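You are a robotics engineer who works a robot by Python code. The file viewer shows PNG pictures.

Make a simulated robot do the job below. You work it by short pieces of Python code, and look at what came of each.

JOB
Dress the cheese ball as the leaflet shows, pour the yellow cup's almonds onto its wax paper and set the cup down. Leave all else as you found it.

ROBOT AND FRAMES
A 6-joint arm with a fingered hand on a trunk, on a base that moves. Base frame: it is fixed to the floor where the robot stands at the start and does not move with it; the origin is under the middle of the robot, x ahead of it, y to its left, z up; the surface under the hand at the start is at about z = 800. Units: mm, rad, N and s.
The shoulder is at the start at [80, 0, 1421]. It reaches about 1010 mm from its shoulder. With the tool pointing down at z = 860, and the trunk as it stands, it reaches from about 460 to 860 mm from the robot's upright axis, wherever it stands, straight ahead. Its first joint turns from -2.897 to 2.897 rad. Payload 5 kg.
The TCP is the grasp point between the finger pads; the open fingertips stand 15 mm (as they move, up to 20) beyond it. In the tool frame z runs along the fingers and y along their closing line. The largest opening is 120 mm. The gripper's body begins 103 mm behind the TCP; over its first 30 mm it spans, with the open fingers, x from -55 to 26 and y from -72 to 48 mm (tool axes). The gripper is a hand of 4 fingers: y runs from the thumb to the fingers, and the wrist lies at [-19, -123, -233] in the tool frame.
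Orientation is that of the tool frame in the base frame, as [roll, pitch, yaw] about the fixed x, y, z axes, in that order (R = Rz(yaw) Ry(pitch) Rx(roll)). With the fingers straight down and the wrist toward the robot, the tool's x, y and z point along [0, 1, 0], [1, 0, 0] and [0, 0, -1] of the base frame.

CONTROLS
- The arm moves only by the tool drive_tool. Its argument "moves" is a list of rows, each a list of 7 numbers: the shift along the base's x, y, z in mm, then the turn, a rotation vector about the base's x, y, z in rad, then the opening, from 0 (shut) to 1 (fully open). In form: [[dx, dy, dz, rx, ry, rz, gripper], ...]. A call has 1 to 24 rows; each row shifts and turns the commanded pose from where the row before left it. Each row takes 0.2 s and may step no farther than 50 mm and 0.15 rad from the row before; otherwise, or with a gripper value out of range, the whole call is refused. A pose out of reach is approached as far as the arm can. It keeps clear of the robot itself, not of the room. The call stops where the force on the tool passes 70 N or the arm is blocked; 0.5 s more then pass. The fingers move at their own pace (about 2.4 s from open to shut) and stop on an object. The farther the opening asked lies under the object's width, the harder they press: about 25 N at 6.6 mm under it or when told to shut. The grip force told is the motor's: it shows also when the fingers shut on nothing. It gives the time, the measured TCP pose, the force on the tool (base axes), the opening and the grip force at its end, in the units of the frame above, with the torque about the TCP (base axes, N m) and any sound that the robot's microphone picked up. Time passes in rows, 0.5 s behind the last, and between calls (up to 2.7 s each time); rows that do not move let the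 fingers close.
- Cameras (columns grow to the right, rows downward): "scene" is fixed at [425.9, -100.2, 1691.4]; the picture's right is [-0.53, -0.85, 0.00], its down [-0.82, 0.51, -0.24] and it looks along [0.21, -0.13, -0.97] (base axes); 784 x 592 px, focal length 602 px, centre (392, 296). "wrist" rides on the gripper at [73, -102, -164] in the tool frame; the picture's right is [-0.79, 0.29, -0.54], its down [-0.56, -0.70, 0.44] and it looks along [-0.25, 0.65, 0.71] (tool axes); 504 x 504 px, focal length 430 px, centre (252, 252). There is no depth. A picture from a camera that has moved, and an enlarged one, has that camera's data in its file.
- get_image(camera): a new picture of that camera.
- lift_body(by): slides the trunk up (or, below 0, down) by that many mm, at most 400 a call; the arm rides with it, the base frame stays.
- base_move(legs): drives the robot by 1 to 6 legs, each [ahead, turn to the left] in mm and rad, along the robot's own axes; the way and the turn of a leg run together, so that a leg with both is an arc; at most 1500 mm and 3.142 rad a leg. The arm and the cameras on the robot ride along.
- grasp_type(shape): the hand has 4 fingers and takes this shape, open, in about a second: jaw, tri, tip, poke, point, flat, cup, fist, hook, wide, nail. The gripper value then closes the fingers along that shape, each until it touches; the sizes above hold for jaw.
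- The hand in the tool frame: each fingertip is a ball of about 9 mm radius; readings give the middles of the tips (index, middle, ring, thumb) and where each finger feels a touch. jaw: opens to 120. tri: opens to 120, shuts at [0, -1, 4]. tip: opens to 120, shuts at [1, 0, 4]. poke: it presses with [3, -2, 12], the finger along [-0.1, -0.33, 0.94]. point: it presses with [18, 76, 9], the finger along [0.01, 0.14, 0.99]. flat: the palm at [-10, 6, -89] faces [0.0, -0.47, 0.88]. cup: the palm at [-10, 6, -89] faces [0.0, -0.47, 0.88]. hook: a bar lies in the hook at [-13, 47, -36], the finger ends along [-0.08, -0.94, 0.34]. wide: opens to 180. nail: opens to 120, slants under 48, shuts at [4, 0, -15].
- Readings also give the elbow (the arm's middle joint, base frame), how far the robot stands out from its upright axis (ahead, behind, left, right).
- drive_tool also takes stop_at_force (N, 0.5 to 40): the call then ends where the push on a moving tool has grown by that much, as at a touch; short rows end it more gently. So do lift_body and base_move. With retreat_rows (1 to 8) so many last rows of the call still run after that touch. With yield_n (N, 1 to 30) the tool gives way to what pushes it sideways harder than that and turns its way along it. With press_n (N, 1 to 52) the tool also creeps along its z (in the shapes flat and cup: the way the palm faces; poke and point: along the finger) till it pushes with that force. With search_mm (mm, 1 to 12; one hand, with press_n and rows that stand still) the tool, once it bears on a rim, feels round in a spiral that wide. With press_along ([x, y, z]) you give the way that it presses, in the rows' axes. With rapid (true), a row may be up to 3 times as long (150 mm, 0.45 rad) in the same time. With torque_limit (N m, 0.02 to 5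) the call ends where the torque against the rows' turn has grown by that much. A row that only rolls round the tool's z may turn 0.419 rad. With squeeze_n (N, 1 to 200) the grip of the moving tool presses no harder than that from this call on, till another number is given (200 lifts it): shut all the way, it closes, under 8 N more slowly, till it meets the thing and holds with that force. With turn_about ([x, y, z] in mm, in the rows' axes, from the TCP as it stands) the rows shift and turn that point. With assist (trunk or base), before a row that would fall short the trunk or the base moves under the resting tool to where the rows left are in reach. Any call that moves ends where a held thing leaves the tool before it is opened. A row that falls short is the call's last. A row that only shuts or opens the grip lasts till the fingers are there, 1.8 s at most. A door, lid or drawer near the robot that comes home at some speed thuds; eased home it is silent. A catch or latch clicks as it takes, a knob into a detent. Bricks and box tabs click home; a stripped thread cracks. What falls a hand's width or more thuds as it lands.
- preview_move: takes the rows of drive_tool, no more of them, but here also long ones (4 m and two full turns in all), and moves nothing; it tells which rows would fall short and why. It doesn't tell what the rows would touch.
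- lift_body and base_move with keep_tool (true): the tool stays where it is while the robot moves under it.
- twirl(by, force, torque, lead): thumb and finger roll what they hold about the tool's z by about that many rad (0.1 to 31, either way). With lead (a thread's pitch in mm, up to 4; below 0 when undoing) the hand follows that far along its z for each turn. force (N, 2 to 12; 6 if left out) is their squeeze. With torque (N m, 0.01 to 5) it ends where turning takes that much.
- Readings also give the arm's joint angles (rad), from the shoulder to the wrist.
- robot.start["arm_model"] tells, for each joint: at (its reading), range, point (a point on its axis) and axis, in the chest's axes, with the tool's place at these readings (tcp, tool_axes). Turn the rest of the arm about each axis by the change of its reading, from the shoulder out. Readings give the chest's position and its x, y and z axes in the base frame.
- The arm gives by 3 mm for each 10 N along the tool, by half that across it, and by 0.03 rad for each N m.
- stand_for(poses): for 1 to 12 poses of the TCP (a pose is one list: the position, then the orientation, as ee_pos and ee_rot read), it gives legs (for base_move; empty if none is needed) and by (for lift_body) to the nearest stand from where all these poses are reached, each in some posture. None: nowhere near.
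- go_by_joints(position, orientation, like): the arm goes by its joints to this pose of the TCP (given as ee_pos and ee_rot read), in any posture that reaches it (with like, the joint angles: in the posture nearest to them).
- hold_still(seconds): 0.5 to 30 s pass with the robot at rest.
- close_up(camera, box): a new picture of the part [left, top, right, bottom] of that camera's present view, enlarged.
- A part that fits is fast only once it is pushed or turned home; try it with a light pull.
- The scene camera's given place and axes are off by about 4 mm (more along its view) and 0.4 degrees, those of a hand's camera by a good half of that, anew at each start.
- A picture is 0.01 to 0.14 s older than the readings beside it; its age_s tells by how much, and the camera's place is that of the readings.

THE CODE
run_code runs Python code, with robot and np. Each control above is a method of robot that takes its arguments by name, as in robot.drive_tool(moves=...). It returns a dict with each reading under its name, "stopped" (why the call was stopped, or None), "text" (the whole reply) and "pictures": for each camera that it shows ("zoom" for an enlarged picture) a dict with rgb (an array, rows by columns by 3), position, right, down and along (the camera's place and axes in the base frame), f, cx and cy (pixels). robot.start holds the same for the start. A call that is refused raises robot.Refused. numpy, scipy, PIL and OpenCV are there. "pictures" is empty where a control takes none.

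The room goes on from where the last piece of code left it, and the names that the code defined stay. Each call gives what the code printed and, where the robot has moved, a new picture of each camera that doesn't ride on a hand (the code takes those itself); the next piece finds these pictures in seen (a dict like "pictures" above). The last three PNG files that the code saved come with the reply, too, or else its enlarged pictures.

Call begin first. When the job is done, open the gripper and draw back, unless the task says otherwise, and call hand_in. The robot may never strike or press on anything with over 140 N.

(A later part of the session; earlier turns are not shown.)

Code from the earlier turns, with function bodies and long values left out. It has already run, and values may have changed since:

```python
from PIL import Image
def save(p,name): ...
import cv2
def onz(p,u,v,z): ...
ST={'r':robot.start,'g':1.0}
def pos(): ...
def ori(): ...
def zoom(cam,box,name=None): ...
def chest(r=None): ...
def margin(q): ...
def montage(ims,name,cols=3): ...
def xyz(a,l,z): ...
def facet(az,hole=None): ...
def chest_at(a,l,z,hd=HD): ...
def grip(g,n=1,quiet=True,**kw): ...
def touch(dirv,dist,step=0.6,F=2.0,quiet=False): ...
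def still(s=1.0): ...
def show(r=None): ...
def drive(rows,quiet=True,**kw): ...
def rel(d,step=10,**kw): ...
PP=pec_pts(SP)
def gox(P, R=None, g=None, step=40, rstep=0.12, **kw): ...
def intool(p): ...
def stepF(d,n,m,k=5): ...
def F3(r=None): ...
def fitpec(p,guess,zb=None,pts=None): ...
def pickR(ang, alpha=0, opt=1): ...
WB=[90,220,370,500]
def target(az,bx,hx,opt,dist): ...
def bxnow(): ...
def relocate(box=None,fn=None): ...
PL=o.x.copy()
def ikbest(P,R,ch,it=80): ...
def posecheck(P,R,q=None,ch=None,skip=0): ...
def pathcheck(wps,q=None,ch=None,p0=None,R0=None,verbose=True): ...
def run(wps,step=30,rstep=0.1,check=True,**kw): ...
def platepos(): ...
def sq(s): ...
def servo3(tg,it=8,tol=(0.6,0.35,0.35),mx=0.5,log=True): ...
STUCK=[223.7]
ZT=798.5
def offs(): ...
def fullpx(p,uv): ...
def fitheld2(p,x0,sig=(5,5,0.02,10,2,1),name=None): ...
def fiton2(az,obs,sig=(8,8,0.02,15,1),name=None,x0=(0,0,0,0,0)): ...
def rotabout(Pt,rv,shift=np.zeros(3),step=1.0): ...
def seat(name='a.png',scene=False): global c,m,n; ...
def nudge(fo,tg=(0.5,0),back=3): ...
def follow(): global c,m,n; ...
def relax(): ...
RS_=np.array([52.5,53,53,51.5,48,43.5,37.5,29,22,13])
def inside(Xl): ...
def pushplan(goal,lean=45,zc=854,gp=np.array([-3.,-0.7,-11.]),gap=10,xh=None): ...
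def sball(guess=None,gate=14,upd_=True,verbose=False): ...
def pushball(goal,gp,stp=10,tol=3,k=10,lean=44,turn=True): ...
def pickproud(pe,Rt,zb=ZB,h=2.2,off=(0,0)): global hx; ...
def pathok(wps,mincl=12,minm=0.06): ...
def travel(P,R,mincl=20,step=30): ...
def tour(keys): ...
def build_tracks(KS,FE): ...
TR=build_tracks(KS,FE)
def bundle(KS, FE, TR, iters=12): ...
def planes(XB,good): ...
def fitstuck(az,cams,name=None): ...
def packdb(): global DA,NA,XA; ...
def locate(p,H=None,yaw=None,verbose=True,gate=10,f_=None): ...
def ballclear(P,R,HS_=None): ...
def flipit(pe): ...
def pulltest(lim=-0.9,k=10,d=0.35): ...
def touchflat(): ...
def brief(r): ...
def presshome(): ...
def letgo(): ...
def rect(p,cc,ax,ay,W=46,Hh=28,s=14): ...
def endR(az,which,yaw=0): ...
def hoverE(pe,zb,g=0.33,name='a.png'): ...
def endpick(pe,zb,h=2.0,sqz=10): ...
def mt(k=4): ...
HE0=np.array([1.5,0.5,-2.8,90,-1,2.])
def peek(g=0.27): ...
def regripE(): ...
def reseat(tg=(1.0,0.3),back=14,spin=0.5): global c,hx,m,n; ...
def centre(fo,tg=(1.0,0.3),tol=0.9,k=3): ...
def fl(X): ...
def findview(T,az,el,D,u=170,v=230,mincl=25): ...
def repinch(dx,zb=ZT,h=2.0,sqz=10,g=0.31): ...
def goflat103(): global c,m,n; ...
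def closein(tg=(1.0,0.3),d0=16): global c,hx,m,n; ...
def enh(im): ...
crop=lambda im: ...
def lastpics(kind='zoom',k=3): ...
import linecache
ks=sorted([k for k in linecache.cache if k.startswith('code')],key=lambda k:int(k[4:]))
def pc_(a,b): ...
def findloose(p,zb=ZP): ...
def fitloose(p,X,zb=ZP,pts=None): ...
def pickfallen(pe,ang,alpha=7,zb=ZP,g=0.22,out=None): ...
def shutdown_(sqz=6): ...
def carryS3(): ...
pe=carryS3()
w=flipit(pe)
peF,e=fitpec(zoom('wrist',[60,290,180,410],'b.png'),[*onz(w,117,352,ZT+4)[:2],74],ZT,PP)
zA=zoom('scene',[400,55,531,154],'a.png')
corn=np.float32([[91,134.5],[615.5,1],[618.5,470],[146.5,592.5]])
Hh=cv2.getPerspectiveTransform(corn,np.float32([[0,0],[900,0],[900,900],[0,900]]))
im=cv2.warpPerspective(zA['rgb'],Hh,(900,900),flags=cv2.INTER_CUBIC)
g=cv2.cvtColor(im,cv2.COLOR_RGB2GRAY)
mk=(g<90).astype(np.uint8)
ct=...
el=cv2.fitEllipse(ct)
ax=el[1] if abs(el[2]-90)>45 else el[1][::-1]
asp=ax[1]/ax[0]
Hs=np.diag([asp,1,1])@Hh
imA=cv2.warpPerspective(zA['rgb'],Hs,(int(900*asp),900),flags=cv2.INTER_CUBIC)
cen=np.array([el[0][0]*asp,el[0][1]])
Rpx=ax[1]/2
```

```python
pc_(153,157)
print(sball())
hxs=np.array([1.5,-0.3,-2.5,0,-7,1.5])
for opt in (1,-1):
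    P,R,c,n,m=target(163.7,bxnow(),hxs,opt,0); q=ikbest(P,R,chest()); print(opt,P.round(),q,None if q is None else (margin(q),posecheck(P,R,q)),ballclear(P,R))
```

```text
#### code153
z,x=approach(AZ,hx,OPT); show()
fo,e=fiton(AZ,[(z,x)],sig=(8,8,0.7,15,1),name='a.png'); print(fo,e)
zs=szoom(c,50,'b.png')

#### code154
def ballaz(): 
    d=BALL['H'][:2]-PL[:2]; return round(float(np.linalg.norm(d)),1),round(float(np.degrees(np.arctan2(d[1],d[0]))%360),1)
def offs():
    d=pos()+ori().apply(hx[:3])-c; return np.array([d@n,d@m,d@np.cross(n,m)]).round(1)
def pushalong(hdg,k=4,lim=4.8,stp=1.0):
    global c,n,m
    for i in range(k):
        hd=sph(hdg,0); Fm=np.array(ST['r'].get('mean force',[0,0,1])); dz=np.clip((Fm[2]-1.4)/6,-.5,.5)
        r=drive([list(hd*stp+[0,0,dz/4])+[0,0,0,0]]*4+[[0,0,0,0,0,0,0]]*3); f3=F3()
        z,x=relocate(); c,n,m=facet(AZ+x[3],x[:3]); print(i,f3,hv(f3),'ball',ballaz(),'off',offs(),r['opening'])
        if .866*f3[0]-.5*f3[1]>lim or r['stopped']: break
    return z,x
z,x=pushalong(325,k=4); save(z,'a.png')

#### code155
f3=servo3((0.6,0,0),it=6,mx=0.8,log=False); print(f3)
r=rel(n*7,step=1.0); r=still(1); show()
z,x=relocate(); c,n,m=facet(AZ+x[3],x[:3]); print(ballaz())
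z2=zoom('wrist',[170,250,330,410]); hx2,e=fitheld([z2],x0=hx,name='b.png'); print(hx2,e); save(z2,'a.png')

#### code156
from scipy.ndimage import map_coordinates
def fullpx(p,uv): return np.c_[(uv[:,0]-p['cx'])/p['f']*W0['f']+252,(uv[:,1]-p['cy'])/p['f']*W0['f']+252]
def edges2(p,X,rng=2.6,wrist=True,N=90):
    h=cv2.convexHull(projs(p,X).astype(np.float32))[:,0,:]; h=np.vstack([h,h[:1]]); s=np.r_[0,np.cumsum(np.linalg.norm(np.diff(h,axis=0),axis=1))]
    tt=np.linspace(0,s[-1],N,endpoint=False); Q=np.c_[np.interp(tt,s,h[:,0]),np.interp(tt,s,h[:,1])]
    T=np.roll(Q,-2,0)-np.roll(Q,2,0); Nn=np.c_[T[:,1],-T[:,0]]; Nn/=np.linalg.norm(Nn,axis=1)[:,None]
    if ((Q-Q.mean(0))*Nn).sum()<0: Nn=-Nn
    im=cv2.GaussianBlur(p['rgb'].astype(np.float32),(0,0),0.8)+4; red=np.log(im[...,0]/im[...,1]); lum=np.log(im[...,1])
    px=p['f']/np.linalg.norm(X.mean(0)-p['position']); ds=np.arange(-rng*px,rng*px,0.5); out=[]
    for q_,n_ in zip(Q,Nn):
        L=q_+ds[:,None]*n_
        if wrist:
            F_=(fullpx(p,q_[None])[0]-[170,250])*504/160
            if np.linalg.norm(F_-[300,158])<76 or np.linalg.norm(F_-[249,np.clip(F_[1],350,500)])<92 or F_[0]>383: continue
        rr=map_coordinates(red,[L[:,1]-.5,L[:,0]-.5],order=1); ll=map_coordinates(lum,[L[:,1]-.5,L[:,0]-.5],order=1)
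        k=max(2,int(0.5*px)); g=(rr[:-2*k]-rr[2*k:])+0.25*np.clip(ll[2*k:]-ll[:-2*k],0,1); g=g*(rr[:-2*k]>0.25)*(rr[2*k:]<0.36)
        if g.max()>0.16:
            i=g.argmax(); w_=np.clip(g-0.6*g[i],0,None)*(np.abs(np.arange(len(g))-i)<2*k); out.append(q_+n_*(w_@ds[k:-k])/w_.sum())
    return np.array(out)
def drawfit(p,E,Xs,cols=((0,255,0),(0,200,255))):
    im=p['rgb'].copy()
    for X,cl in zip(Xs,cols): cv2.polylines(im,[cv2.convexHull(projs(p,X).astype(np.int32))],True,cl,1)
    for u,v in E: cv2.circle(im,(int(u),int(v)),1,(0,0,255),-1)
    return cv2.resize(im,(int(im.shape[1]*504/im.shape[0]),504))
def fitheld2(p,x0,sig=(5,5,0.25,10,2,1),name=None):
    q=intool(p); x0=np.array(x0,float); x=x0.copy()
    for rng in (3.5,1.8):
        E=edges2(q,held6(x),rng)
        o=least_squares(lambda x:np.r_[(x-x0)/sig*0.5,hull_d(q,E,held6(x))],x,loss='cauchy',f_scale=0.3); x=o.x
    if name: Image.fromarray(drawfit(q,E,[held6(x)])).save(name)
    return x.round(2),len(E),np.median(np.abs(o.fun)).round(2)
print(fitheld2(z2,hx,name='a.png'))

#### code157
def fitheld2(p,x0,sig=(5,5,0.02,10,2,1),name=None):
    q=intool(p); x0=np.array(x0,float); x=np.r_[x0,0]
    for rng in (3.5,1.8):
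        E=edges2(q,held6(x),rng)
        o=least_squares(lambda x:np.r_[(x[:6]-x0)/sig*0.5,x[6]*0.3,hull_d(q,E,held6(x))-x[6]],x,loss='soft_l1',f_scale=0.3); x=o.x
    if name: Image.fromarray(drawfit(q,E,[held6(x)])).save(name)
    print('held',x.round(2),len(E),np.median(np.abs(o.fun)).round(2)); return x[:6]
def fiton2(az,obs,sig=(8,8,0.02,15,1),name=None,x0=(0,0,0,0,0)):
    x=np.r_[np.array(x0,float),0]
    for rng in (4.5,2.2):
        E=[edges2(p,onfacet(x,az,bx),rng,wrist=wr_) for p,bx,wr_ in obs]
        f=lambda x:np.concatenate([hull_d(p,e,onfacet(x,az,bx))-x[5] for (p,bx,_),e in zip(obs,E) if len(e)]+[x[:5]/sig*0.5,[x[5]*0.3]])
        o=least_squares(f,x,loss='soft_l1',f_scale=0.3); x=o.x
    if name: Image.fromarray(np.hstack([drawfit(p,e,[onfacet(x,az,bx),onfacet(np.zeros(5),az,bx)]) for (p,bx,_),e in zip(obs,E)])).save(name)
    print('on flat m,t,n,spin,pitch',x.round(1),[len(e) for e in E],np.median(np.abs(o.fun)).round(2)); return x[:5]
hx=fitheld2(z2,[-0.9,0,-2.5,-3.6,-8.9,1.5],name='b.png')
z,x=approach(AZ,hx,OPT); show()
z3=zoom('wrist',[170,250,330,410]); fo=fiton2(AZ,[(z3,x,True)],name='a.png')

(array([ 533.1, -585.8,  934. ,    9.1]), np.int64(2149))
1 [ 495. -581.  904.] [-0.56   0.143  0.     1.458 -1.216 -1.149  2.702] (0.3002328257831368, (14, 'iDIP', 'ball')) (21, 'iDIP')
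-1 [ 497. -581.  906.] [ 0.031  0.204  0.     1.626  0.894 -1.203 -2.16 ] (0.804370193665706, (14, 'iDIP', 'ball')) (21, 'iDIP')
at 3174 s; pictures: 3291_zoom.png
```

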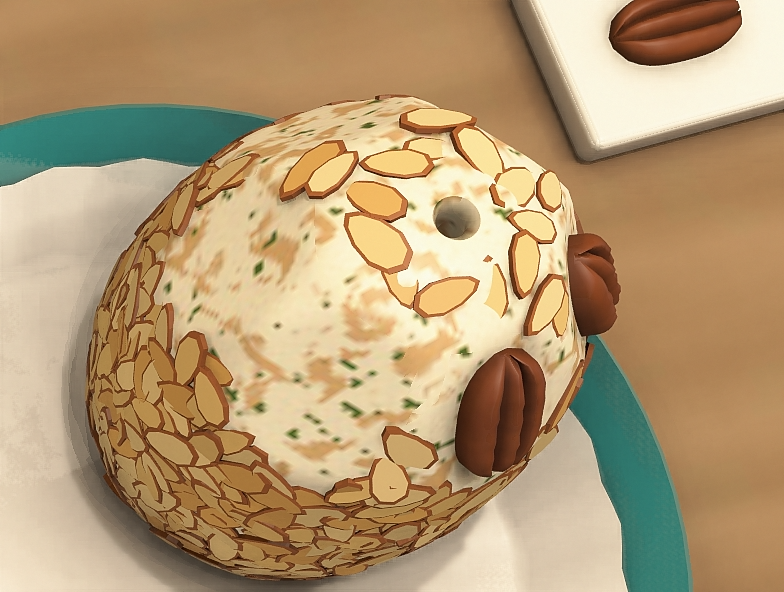

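```python
hxe=np.array([5.5,1.0,-2.8,92,-1,2.]); PL[:2]=platepos(); print(PL)
P,R,c,n,m=target(163.7,bxnow(),hxe,-1,0); q=ikbest(P,R,chest()); print(P.round(),q,None if q is None else (margin(q),posecheck(P,R,q)),ballclear(P,R))
for st in ((-48,-561,1500),(-100,-561,1400),(-100,-561,1500),(-48,-561,1330)):
    q=ikbest(P,R,chest_at(*st)); print(st,q,None if q is None else margin(q))
P60=P+n*70
wps=[(ST['C']+[0,0,40],None),(xyz(510,-560,930),pickR(80,0,1)),(P60,R)]; print(pathcheck(wps))
```

```text
[ 509.3   -536.2    835.362  126.176]
[ 497. -576.  905.] None None (16, 'iDIP')
(-48, -561, 1500) None None
(-100, -561, 1400) None None
(-100, -561, 1500) None None
(-48, -561, 1330) None None
 wp [ 272. -897.  925.] ok True margin 0.43 minJ2 0.19 jump 0.06 (119, 'iDIP', 'table') [ 0.6   0.21  0.    1.91  0.35 -1.57 -0.51]
 wp [ 332. -681.  930.] ok True margin 0.43 minJ2 0.05 jump 0.06 (128, 'iDIP', 'plate') [ 0.1   0.05  0.    2.14  0.12 -1.56 -0.16]
 wp [ 437. -568.  940.] ok False margin 0.03 minJ2 0.05 jump 0.11 (68, 'iDIP', 'plate') [-0.33  0.23  0.    1.92 -0.1  -1.79  2.97]
False
at 3174 s; pictures: 3292_zoom.png
```

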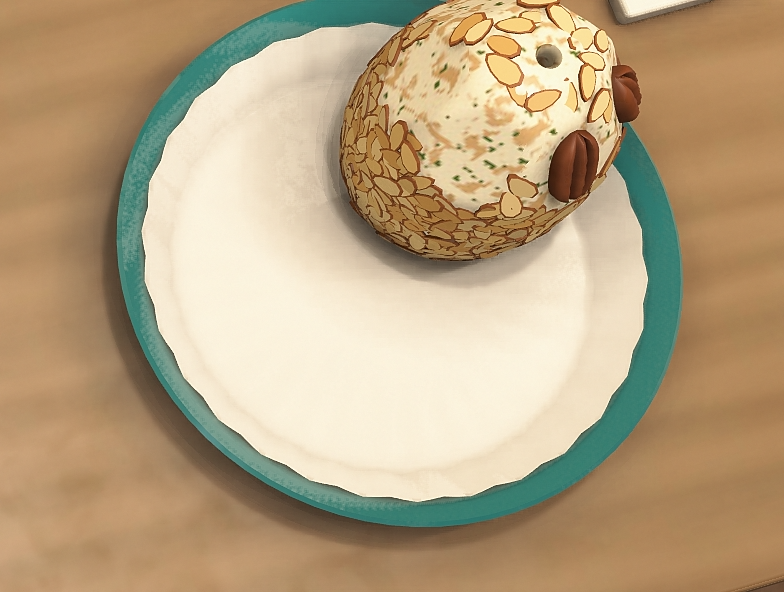

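```python
AZ=163.7; OPT=-1; MODE='side'; hx=np.array([1.5,-0.3,-2.0,0,-3,1.5])
P,R,c,n,m=target(AZ,bxnow(),hx,OPT,60); grip(0.25)
wps=[(ST['C']+[0,0,40],None),(xyz(500,-560,930),pickR(110,15,1)),(P,R)]
run(wps,step=20,rstep=0.09); r=still(0.5)
for dist in (25,12):
    z,x=relocate(); P,R,c,n,m=target(AZ,x,hx,OPT,dist); r=gox(P+m*1.3,R,step=6); r=still(0.5)
z,x=relocate(); c,n,m=facet(AZ+x[3],x[:3]); print(offs(),posecheck(pos(),ori())); show(); zoom('wrist',[150,230,350,430],'a.png');
```

```text
wp [ 272. -897.  925.] ok True margin 0.43 minJ2 0.19 jump 0.06 (119, 'iDIP', 'table') [ 0.6   0.21  0.    1.91  0.35 -1.57 -0.51]
 wp [ 323. -678.  930.] ok True margin 0.40 minJ2 0.02 jump 0.06 (121, 'iDIP', 'plate') [ 0.12  0.02  0.    2.17  0.26 -1.54 -0.76]
 wp [ 445. -574.  936.] ok True margin 0.40 minJ2 -0.03 jump 0.11 (69, 'tIP', 'ball') [ 0.06  0.07  0.    1.86  0.92 -1.24 -2.15]
locate [ 532.3 -585.5  933.7    8.9] inliers 833 of 1164 med 0.34
locate [ 531.4 -584.8  933.6    9. ] inliers 634 of 916 med 0.38
locate [ 531.1 -585.   932.4    8.8] inliers 593 of 871 med 0.39
[12.9  2.3 -0.9] (25, 'iDIP', 'ball')
[484.3, -579.4, 913.0] F [-0.39, -0.14, 0.2] op 30.6 gf 0.2 (array([  4.4,  24.8, -14.8]), array([  3. , -24.1, -18. ])) touch None None
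at 3186 s; pictures: scene, a.png
```

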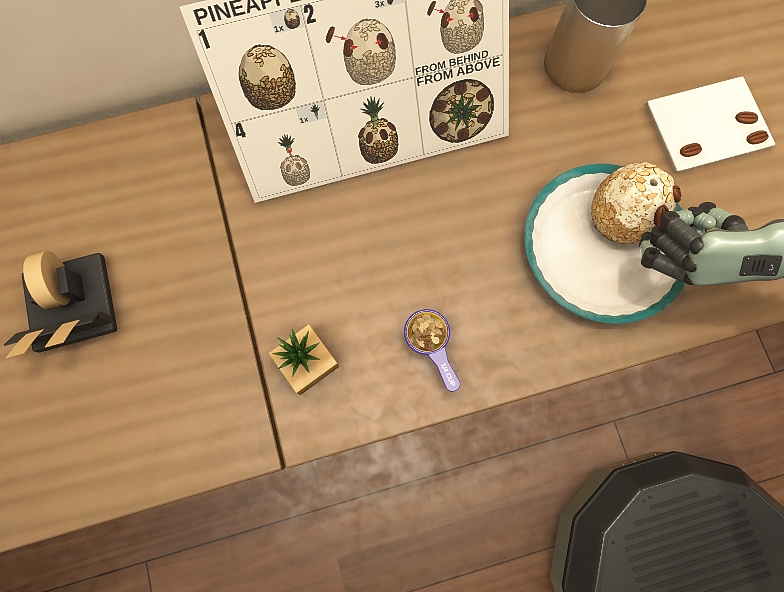

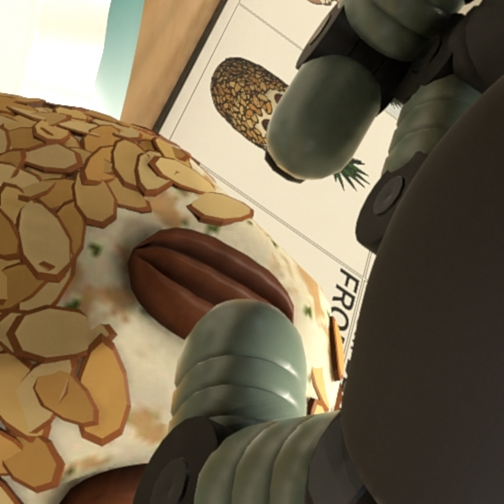

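```python
for dist in (5,0.5):
    z,x=relocate(); P,R,c,n,m=target(AZ,x,hx,OPT,dist); r=gox(P+m*1.3,R,step=1.5); r=still(0.8); print(F3(),offs())
f0=seat(name='b.png'); print(offs()); show()
zA0=zoom('wrist',[170,250,330,410]); save(zA0,'a.png')
print(fitheld2(zA0,hx))
```

```text
locate [ 530.9 -585.1  932.4    8.8] inliers 609 of 846 med 0.39
[-0.15  0.02 -0.12] [4.8 1.5 1.5]
locate [ 532.1 -585.8  933.4    8.7] inliers 491 of 761 med 0.4
[-0.09  0.09 -0.03] [0.5 0.6 1.1]
locate [ 531.2 -586.4  933.5    8.8] inliers 483 of 712 med 0.41
on flat m,t,n,spin,pitch [ 1.  -0.1 -0.   2.4  0.1  0. ] [49] 0.07
[-0.2  1.   1.9]
[495.4, -579.4, 906.4] F [0.12, -0.05, 0.03] op 30.6 gf 0.0 (array([  4.4,  24.8, -14.8]), array([  3. , -24.1, -18. ])) touch None None
held [ 1.46 -2.07 -2.   -2.53 -2.82  1.49  0.07] 49 0.09
[ 1.456 -2.067 -2.    -2.529 -2.824  1.487]
at 3191 s; pictures: scene, b.png, a.png
```

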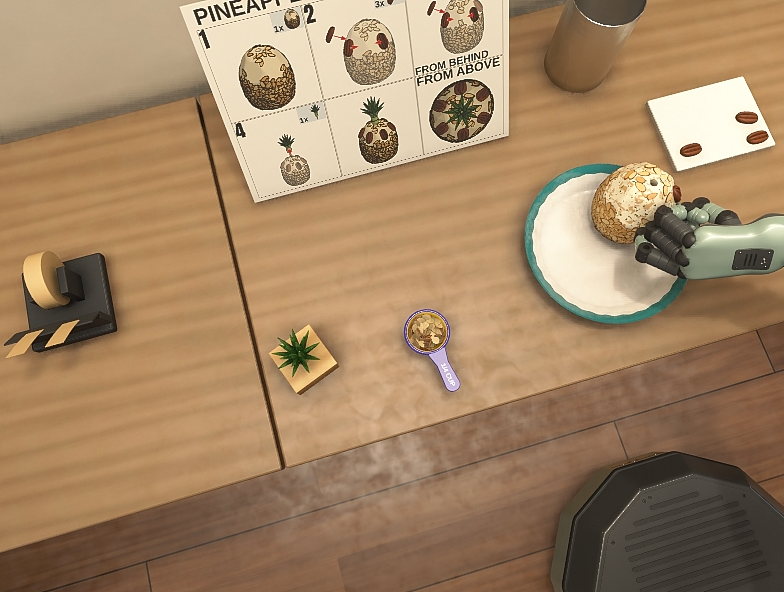

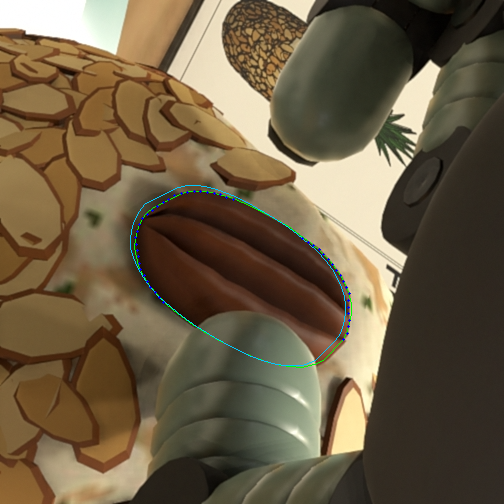

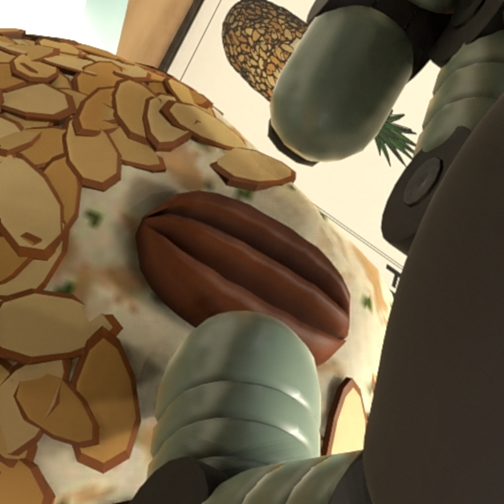

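```python
r=rel(ori().apply([0,-1.3,0.8]),step=1); r=still(0.8); print(F3())
r=drive([[0,0,0,0,0,0,0]]*10,squeeze_n=1.5); r=still(1.5); show(); print(F3())
f1=seat(); print(offs())
```

```text
[ 0.16 -0.15  0.22]
[496.9, -581.2, 905.0] F [-0.67, 1.68, -0.03] op 11.6 gf 1.6 (array([  4.7,  14.3, -13.5]), array([  3.2, -18.5, -17.1])) touch [[-1.7, 6.5, -6.4], None, None, None] None
[ 0.75 -0.47  1.58]
locate [ 532.7 -585.3  932.7    9.5] inliers 463 of 686 med 0.37
on flat m,t,n,spin,pitch [ 1.1 -0.1 -0.   1.4  0.3  0.1] [43] 0.14
[-0.9  0.6 -0.5]
at 3197 s; pictures: scene, a.png
```

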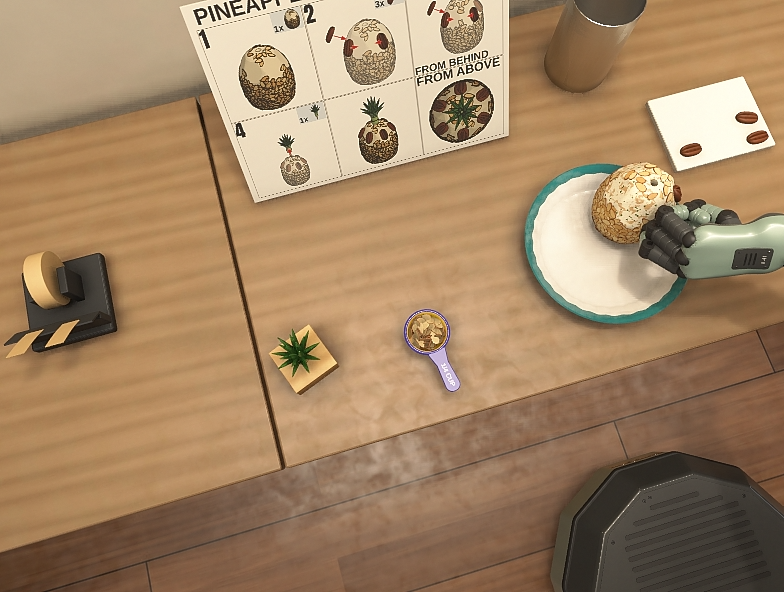

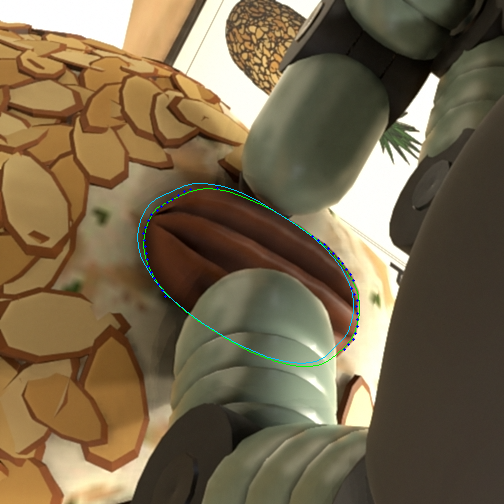

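```python
t=np.cross(n,m)
f3=servo3((0.6,0,0),it=5,tol=(0.8,0.6,0.5),mx=0.4); show()
r=drive([[0,0,0,0,0,0,0]]*6,squeeze_n=4); r=still(1); show(); print(F3())
f3=servo3((0.6,0,0),it=5,tol=(0.6,0.6,0.6),mx=0.4); show()
tot=0
for i in range(8):
    f3,r=stepF(n*0.3+np.clip(f3[1]/8,-.15,.15)*m+np.clip(f3[2]/8,-.15,.15)*t,n,m,5); tot+=0.3; print('   pull %.2f'%tot,f3.round(2),r['opening'],round((pos()-c)@n,1),r.get('touch'))
    if f3[0]<-0.9: break
f2=seat()
```

```text
[-0.    0.   -0.31] [0.31 0.08 0.92] 11.5
    [ 0.   -0.   -0.15] [ 0.65 -0.05  0.68] 11.5
    [-0.    0.   -0.11] [ 0.39 -0.02  0.8 ] 11.5
    [ 0.    0.   -0.13] [ 0.31 -0.1   0.63] 11.6
    [ 0.   0.  -0.1] [-0.06 -0.41  0.26] 11.6
[496.1, -580.0, 906.0] F [-0.12, 0.28, -0.38] op 11.6 gf 1.7 (array([  4.7,  14.3, -13.5]), array([  3.2, -18.5, -17.1])) touch [[-1.0, 7.7, -5.5], None, None, [-1.6, -11.6, -7.7]] None
[495.8, -580.1, 906.3] F [-0.91, -0.06, 0.46] op 10.9 gf 4.2 (array([  4.8,  13.1, -13.7]), array([  1.8, -19.2, -17.5])) touch [[-0.9, 7.1, -6.8], None, None, [-3.5, -12.3, -6.5]] None
[ 1.01 -0.05 -0.17]
[495.9, -580.1, 906.1] F [-0.57, 0.06, 0.31] op 10.7 gf 4.6 (array([  4.8,  13.1, -13.7]), array([  4.8, -19. , -16.6])) touch [[-1.3, 6.7, -6.4], None, None, [-1.3, -12.1, -6.0]] None
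   pull 0.30 [ 0.46 -0.14 -0.16] 10.7 -1.5 [[-1.1, 7.4, -6.3], None, None, [-1.1, -11.6, -6.5]]
   pull 0.60 [-0.07 -0.02 -0.03] 10.2 -0.5 [[-0.9, 7.6, -6.5], None, None, [-2.9, -10.9, -5.6]]
   pull 0.90 [ 0.22 -0.06 -0.17] 10.2 -0.5 [[-0.7, 6.8, -6.3], None, None, [-2.7, -11.7, -5.8]]
   pull 1.20 [-0.27 -0.09  0.2 ] 10.2 -0.5 [[-0.6, 6.9, -6.0], None, None, [-3.3, -10.3, -6.2]]
   pull 1.50 [-0.3   0.3  -0.08] 10.2 -0.8 [[-0.9, 6.9, -5.6], None, None, [-3.1, -11.6, -6.1]]
   pull 1.80 [ 0.11 -0.03 -0.03] 10.2 -0.1 [[-1.0, 6.4, -6.4], None, None, [-2.7, -11.7, -6.5]]
   pull 2.10 [ 0.15 -0.25 -0.12] 10.2 1.1 [[-1.0, 7.7, -5.6], None, None, [-2.9, -11.1, -6.2]]
   pull 2.40 [-0.01  0.16 -0.18] 10.2 1.1 [[-0.6, 6.6, -6.1], None, None, [-3.6, -11.3, -6.1]]
locate [ 531.  -585.9  931.9    9.7] inliers 456 of 701 med 0.42
on flat m,t,n,spin,pitch [1.5 0.6 0.  3.4 0.1 0.3] [48] 0.11
at 3218 s; pictures: scene, a.png
```

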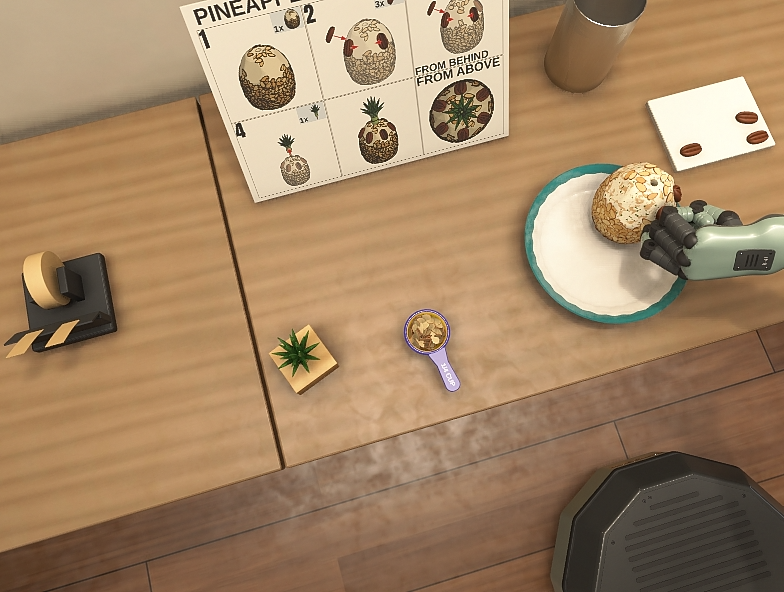

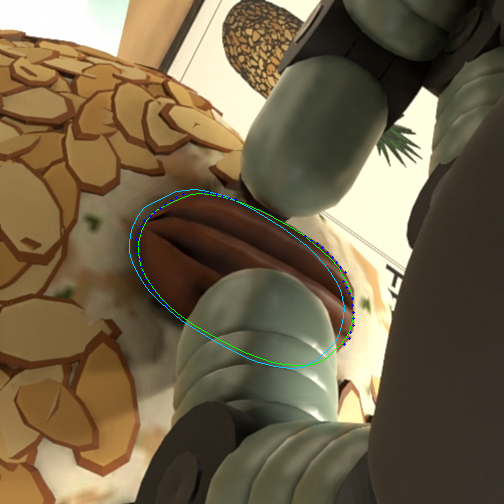

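```python
print(offs()); print(fitheld2(zoom('wrist',[170,250,330,410]),hx))
t=np.cross(n,m); tot=0
for i in range(6):
    f3,r=stepF(-t*0.3,n,m,5); tot+=0.3; print('   side %.2f'%tot,f3.round(2),r['opening'],offs(),r.get('touch'))
    if abs(f3[2])>1.0: break
f2=seat(); print(offs())
```

```text
[2.2 2.5 1.2]
held [ 3.39 -2.37 -2.   -4.86 -2.22  1.48  0.1 ] 48 0.13
[ 3.386 -2.366 -2.    -4.863 -2.22   1.476]
   side 0.30 [ 0.01 -0.23  0.1 ] 10.2 [2.2 2.5 1.2] [[-0.9, 7.7, -6.8], None, None, [-3.3, -11.2, -6.9]]
   side 0.60 [-0.39 -0.16  0.11] 10.2 [2.2 2.5 1.2] [[-0.8, 6.8, -5.7], None, None, [-3.7, -10.6, -6.3]]
   side 0.90 [0.37 0.02 0.05] 10.2 [ 2.2  2.4 -0.5] [[-1.4, 6.8, -5.6], None, None, [-3.3, -10.6, -5.8]]
   side 1.20 [-0.11 -0.16  0.2 ] 10.2 [ 2.3  2.5 -0.5] [[-0.5, 7.1, -6.1], None, None, [-3.4, -11.3, -5.9]]
   side 1.50 [ 0.2   0.11 -0.1 ] 10.2 [ 0.4  2.6 -1.7] [[-1.3, 6.7, -6.1], None, None, [-3.4, -11.3, -6.1]]
   side 1.80 [ 0.32 -0.29  0.02] 10.2 [ 0.5  3.3 -0.8] [[-0.2, 7.2, -6.4], None, None, [-2.7, -11.3, -5.7]]
locate [ 530.9 -584.9  933.2    9.6] inliers 475 of 738 med 0.38
on flat m,t,n,spin,pitch [ 1.3 -1.1 -0.   3.7  0.1  0.2] [46] 0.12
[-0.3  2.3 -1.8]
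at 3226 s; pictures: scene, a.png
```

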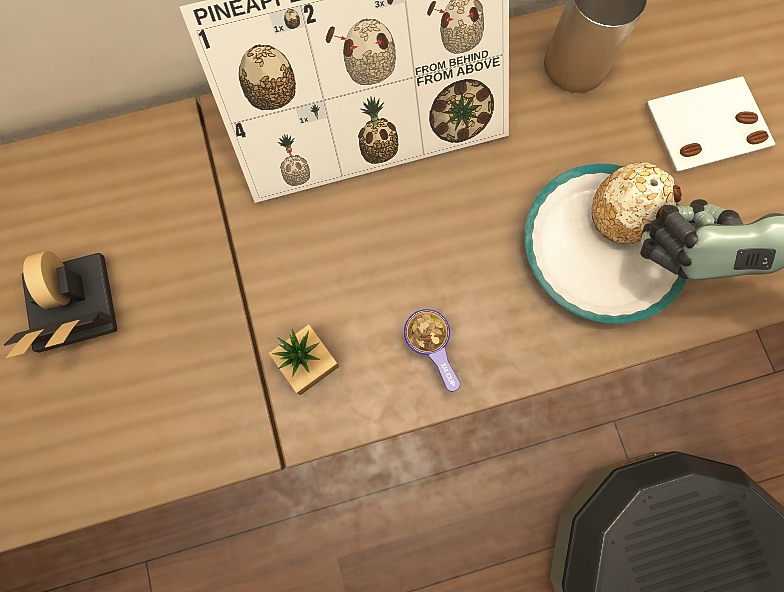

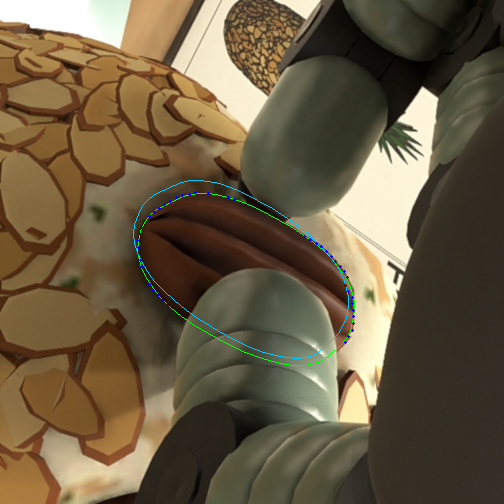

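```python
STUCK.remove(163.7)
r=drive([[0,0,0,0,0,0,0]]*3,squeeze_n=5); r=rel(n*8,step=1.5); r=still(0.5); show(); r=rel(n*32,step=5); r=still(0.5); show()
zz=zoom('wrist',[170,250,330,410]); hx=fitheld2(zz,[3.4,-1.0,-1.5,-4,-2.5,1.5],name='a.png')
print(np.unique(PP[:,2].round(1)),[ (z_,PP[np.abs(PP[:,2]-z_)<0.06,1].max().round(1),PP[np.abs(PP[:,2]-z_)<0.06,0].max().round(1)) for z_ in np.unique(PP[:,2].round(1))])
P,R,c,n,m=target(103.7,bxnow(),hx,-1,0)
for st in ((-48,-561,1400),(0,-561,1400),(45,-561,1400),(45,-561,1330)):
    q=ikbest(P,R,chest_at(*st)); print(st,q,None if q is None else (margin(q),posecheck(P,R,q,chest_at(*st))))
```

```text
[488.0, -583.2, 911.4] F [0.08, -0.03, 0.08] op 10.3 gf 5.0 (array([  4.9,  14.2, -13.9]), array([  4. , -17.9, -16.7])) touch [[-1.4, 7.3, -6.2], None, None, [-1.0, -10.7, -7.3]] None
[459.2, -578.7, 928.3] F [0.39, 0.33, -0.47] op 10.3 gf 4.9 (array([  4.9,  14.2, -13.9]), array([  4. , -17.9, -16.7])) touch [[-0.9, 6.4, -5.8], None, None, [-0.7, -12.3, -7.4]] None
held [ 2.28  0.52 -1.5  -0.2  -2.58  1.62  0.04] 48 0.08
[0.  4.9 8.2] [(np.float64(0.0), np.float64(9.8), np.float64(17.5)), (np.float64(4.9), np.float64(9.7), np.float64(16.6)), (np.float64(8.2), np.float64(4.9), np.float64(10.5))]
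(-48, -561, 1400) [-0.53   0.215  0.     1.573 -0.771 -0.908 -0.341] (0.9930029064776706, (14, 'iDIP', 'ball'))
(0, -561, 1400) [-0.587  0.115  0.     1.703 -0.797 -0.969 -0.32 ] (0.8621802579667688, (14, 'iDIP', 'ball'))
(45, -561, 1400) [-0.652  0.026  0.     1.81  -0.833 -1.027 -0.284] (0.7557017803616619, (14, 'iDIP', 'ball'))
(45, -561, 1330) [-0.652  0.07   0.     1.971 -0.758 -1.17  -0.448] (0.5947907421931646, (14, 'iDIP', 'ball'))
at 3231 s; pictures: scene, a.png
```

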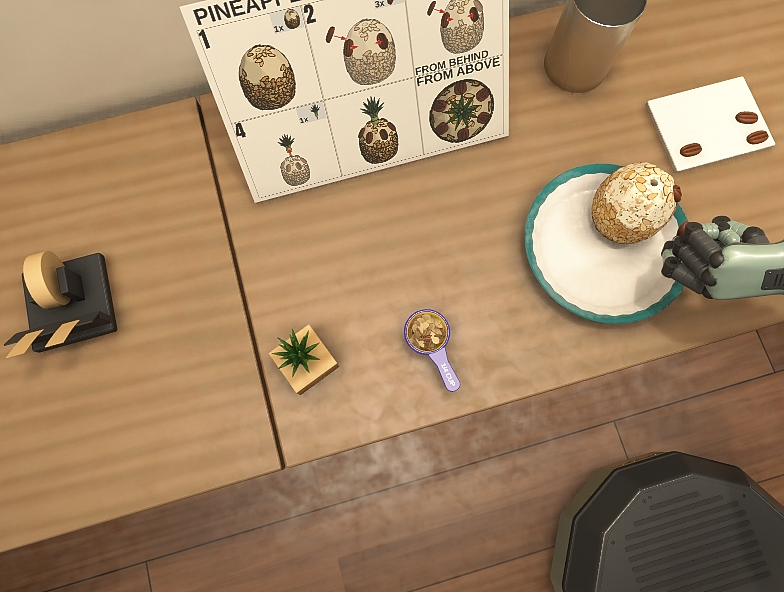

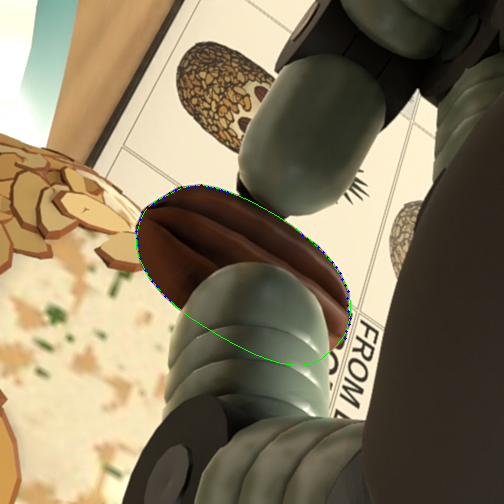

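```python
AZ=103.7; OPT=-1; HE0_end=HE0.copy(); CORR=np.array([0.,0.])
def closein(tg=(1.3,0.2),d0=16):
    global hx,c,n,m
    z,x=relocate(); P,R,c,n,m=target(AZ,x,hx,OPT,d0); r=gox(P,R,step=8); r=still(0.5)
    hx=fitheld2(zoom('wrist',[170,250,330,410]),hx,name='b.png')
    t=np.cross(n,m)
    for dist in (6,3):
        z,x=relocate(); P,R,c,n,m=target(AZ,x,hx,OPT,dist); r=gox(P+(tg[0]+CORR[0])*m+(tg[1]+CORR[1])*t,R,step=2); r=still(0.5)
    for i in range(4):
        r=touch(-n,7,step=0.35,F=1.5,quiet=True); r=still(0.8)
        if F3()[0]>0.5: break
    print('touch',F3()); return seat()
wps=[target(a_,bxnow(),hx,OPT,45)[:2] for a_ in (143.7,123.7,103.7)]
run(wps,step=15,rstep=0.08); r=still(0.5); show()
fo=closein(); print(offs()); show()
```

```text
wp [ 463. -551.  929.] ok True margin 0.65 minJ2 -0.01 jump 0.15 (50, 'iDIP', 'ball') [-0.18 -0.01  0.    1.91  0.48 -0.86 -1.7 ]
 wp [ 478. -530.  929.] ok True margin 0.65 minJ2 -0.01 jump 0.21 (54, 'iDIP', 'ball') [-0.44  0.04  0.    1.86 -0.27 -0.79 -0.91]
 wp [ 500. -515.  929.] ok True margin 0.75 minJ2 0.07 jump 0.17 (54, 'iDIP', 'ball') [-0.61  0.21  0.    1.65 -0.8  -1.01 -0.33]
[502.7, -515.0, 926.4] F [0.09, 0.28, 0.28] op 10.3 gf 4.5 (array([  4.9,  14.2, -13.9]), array([  3.3, -18.2, -17. ])) touch [[-0.9, 6.5, -5.5], None, None, [-1.7, -11.8, -7.2]] None
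locate [ 535.  -584.8  932.8    9.9] inliers 1862 of 2206 med 0.32
held [ 1.94 -0.55 -1.5  -4.14 -2.6   1.68  0.05] 49 0.09
locate [ 533.3 -585.8  932.9    9.6] inliers 1438 of 1837 med 0.33
locate [ 535.  -585.2  934.     9.8] inliers 1054 of 1347 med 0.34
touch [ 0.63  0.14 -0.24]
locate [ 533.7 -585.8  933.5    9.7] inliers 980 of 1258 med 0.36
on flat m,t,n,spin,pitch [ 2.2  0.2 -0.  -3.2  0.2 -0. ] [49] 0.09
[-2.   3.2  0.2]
[520.8, -554.3, 908.1] F [-0.41, 0.34, 0.44] op 10.4 gf 5.0 (array([  5.3,  13.4, -13.9]), array([  4.6, -18. , -16.6])) touch [[-1.0, 6.7, -5.4], None, None, [0.1, -11.0, -6.4]] None
at 3249 s; pictures: scene, b.png, a.png
```

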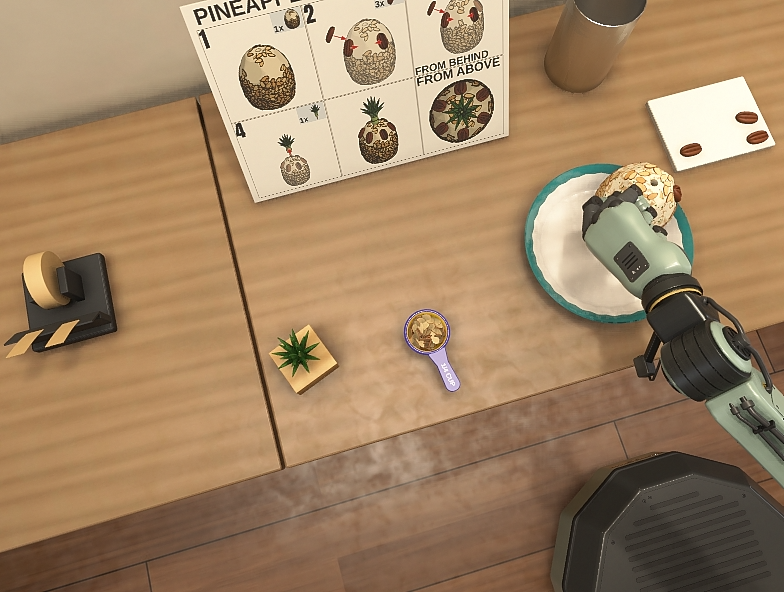

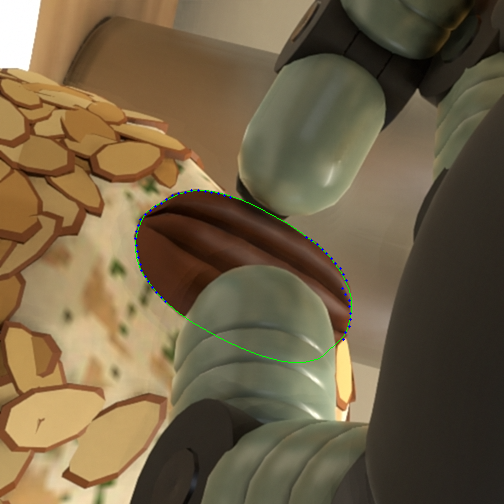

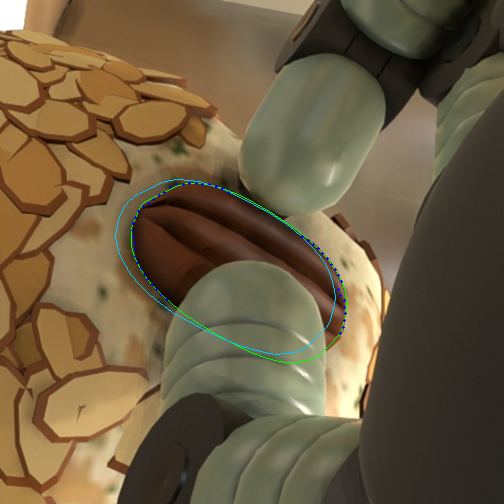

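```python
fo=centre(fo,tg=(1.3,0.2),k=2); sq(6)
for F_ in (3,5,6.8):
    f3=servo3((F_,0.15*F_-0.3,0),it=6,tol=(0.8,0.7,0.7),mx=0.7,log=False); print(F_,f3.round(2),ST['r']['opening'])
r=still(2); fo=seat(); print(offs()); hq=fitheld2(zoom('wrist',[170,250,330,410]),hx); show()
for s_ in (4,3,2.2,1.6,1.0):
    r=drive([[0,0,0,0,0,0,0]]*4,squeeze_n=s_); r=still(1); print('s',s_,F3(),r['opening'],r['grip_force'],r.get('touch'))
fo=seat(); print(offs()); hq=fitheld2(zoom('wrist',[170,250,330,410]),hx)
```

```text
touch [-0.17  0.06 -0.15]
locate [ 532.8 -585.5  933.4    9.8] inliers 1005 of 1337 med 0.34
on flat m,t,n,spin,pitch [ 1.3 -0.7 -0.   2.7  0.1 -0. ] [48] 0.08
3 [3.15 0.81 0.58] 10.5
5 [ 4.36  0.17 -0.59] 10.5
6.8 [ 4.99  0.48 -0.04] 11.7
locate [ 535.  -586.5  932.4    9.8] inliers 962 of 1259 med 0.34
on flat m,t,n,spin,pitch [ 1.6 -0.8 -0.   2.8  0.1  0. ] [47] 0.1
[-2.9  2.5 -1.9]
held [ 1.74  2.32 -1.5  -4.51 -2.39  1.66  0.3 ] 47 0.1
[520.4, -556.2, 906.0] F [-1.61, 3.7, 2.81] op 11.7 gf 6.3 (array([  4.9,  13.7, -14. ]), array([  2.8, -19.4, -16.7])) touch [[-0.2, 7.1, -6.4], None, None, [-0.5, -11.7, -6.8]] None
s 4 [ 4.5  -0.24 -0.5 ] 11.2 3.8 [[0.3, 6.9, -6.3], None, None, [-0.8, -12.4, -8.6]]
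s 3 [ 4.36 -0.34 -0.3 ] 11.2 2.7 [[0.0, 6.9, -6.9], None, None, [0.1, -12.1, -7.5]]
s 2.2 [ 4.32 -0.26  0.07] 11.2 2.4 [[0.7, 7.2, -6.4], None, None, [1.5, -11.7, -8.4]]
s 1.6 [ 4.21 -0.19 -0.25] 11.3 2.0 [[-0.3, 6.5, -6.6], None, None, [1.3, -12.4, -8.9]]
s 1.0 [ 4.48 -0.01 -0.3 ] 11.4 0.6 [[-0.2, 7.2, -7.1], None, None, [1.3, -11.4, -8.3]]
locate [ 535.  -586.6  932.5   10.2] inliers 948 of 1229 med 0.35
on flat m,t,n,spin,pitch [ 1.6 -0.8 -0.   2.8  0.1  0.1] [47] 0.11
[-4.1  1.2 -0.1]
held [-0.16  1.51 -1.5  -4.63 -2.41  1.65  0.49] 47 0.12
at 3290 s; pictures: scene, a.png
```

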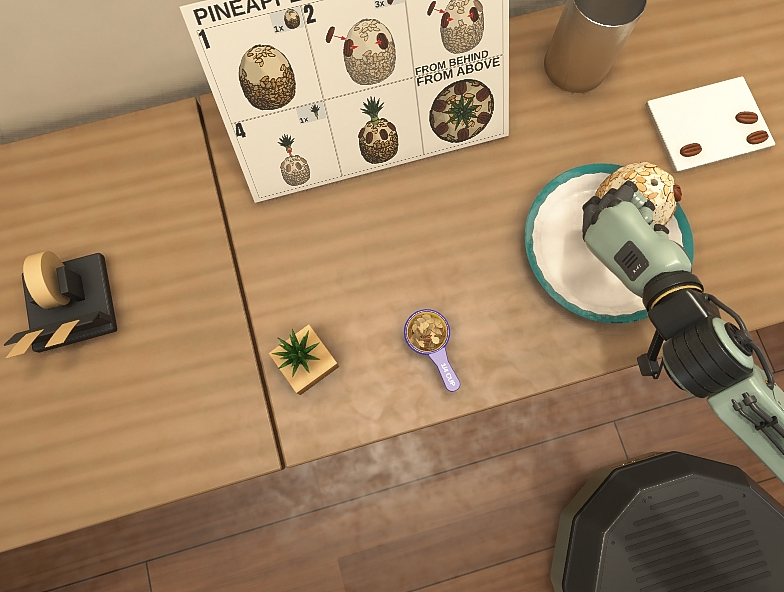

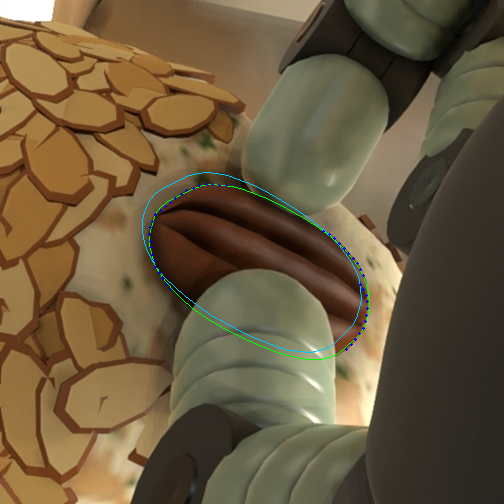

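```python
def track():
    global c,n,m
    z=zoom('wrist',WB); x,ni=locate(z,verbose=False); z3=zoom('wrist',[170,250,330,410])
    import io,contextlib
    with contextlib.redirect_stdout(io.StringIO()):
        fo=fiton2(AZ,[(z3,x,True)],sig=(8,8,0.02,15,1),x0=TR.get('fo',np.zeros(5))); hq=fitheld2(z3,np.r_[TR.get('hq',hx)[:2],hx[2:]])
    TR['fo']=fo; TR['hq']=hq; TR.setdefault('ims',[]).append(z3['rgb'])
    # hand relative to ball, as seen by the camera
    cc,nn,mm=facet(AZ+x[3],x[:3]); qi=intool(z); d=z['position']-cc
    return fo[[0,1,3]].round(1),hq[[0,1,3]].round(1),np.array([d@nn,d@mm,d@np.cross(nn,mm)]).round(1)
TR={'fo':fo,'hq':hq}; print(track())
t=np.cross(n,m)
for i in range(6):
    f3,r=stepF(n*1.1,n,m,6); print(i,f3.round(2),r['opening'],r['grip_force'],r.get('touch'),*track())
    if f3[0]<0.3: break
montage(TR['ims'][-6:],'a.png',3)
```

```text
(array([ 1.6, -0.8,  2.8]), array([-0.2,  1.5, -4.7]), array([ 158.4,  -65.6, -102.9]))
0 [ 3.16 -0.9   0.02] 11.4 1.2 [[-0.6, 7.0, -6.7], None, None, [2.4, -12.4, -8.9]] [ 1.6 -0.8  2.8] [-1.6  0.2 -4.7] [ 158.6  -65.4 -102.7]
1 [ 0.48 -1.19  0.21] 10.7 1.3 [[-0.2, 6.2, -7.6], None, None, [0.4, -11.5, -9.0]] [ 1.6 -0.8  2.9] [-0.3  3.7 -5. ] [ 159.7  -64.9 -102. ]
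2 [ 0.24  0.05 -0.09] 10.7 1.0 [[0.1, 7.1, -7.1], None, None, [0.4, -11.5, -7.4]] [ 1.6 -0.8  3. ] [-0.3  3.7 -5.2] [ 159.6  -64.9 -101.8]
at 3295 s; pictures: scene, a.png
```

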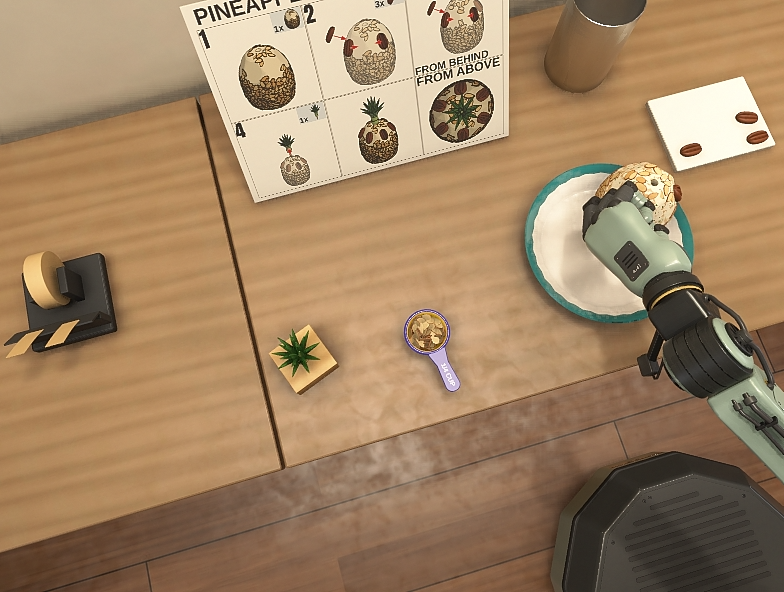

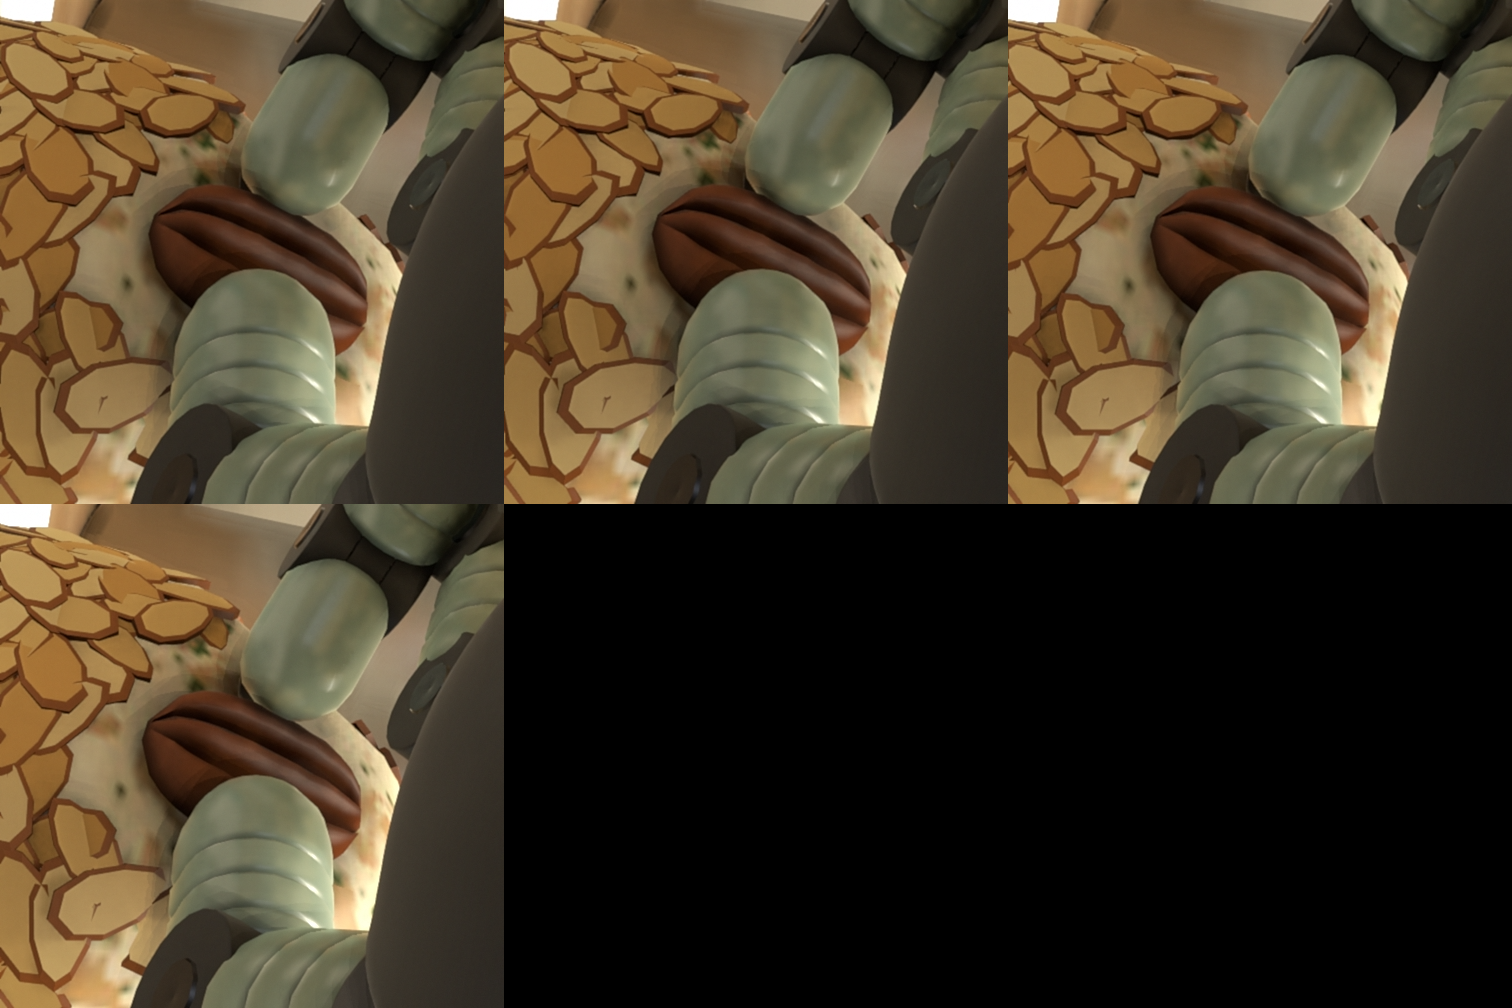

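```python
for i in range(3):
    f3,r=stepF(n*0.7,n,m,6); o=track(); print(i,f3.round(2),r['opening'],r['grip_force'],r.get('touch'),*o)
    if abs(o[0][1]+0.8)>0.5: break
montage(TR['ims'][-3:],'a.png',3)
```

```text
0 [ 0.04  0.01 -0.04] 10.6 0.6 [[-2.4, 7.2, -8.3], None, None, [-0.7, -11.5, -6.5]] [2.3 0.4 3.9] [ 1.5  0.2 -6.2] [ 161.3  -65.2 -101.4]
at 3296 s; pictures: scene, a.png
```

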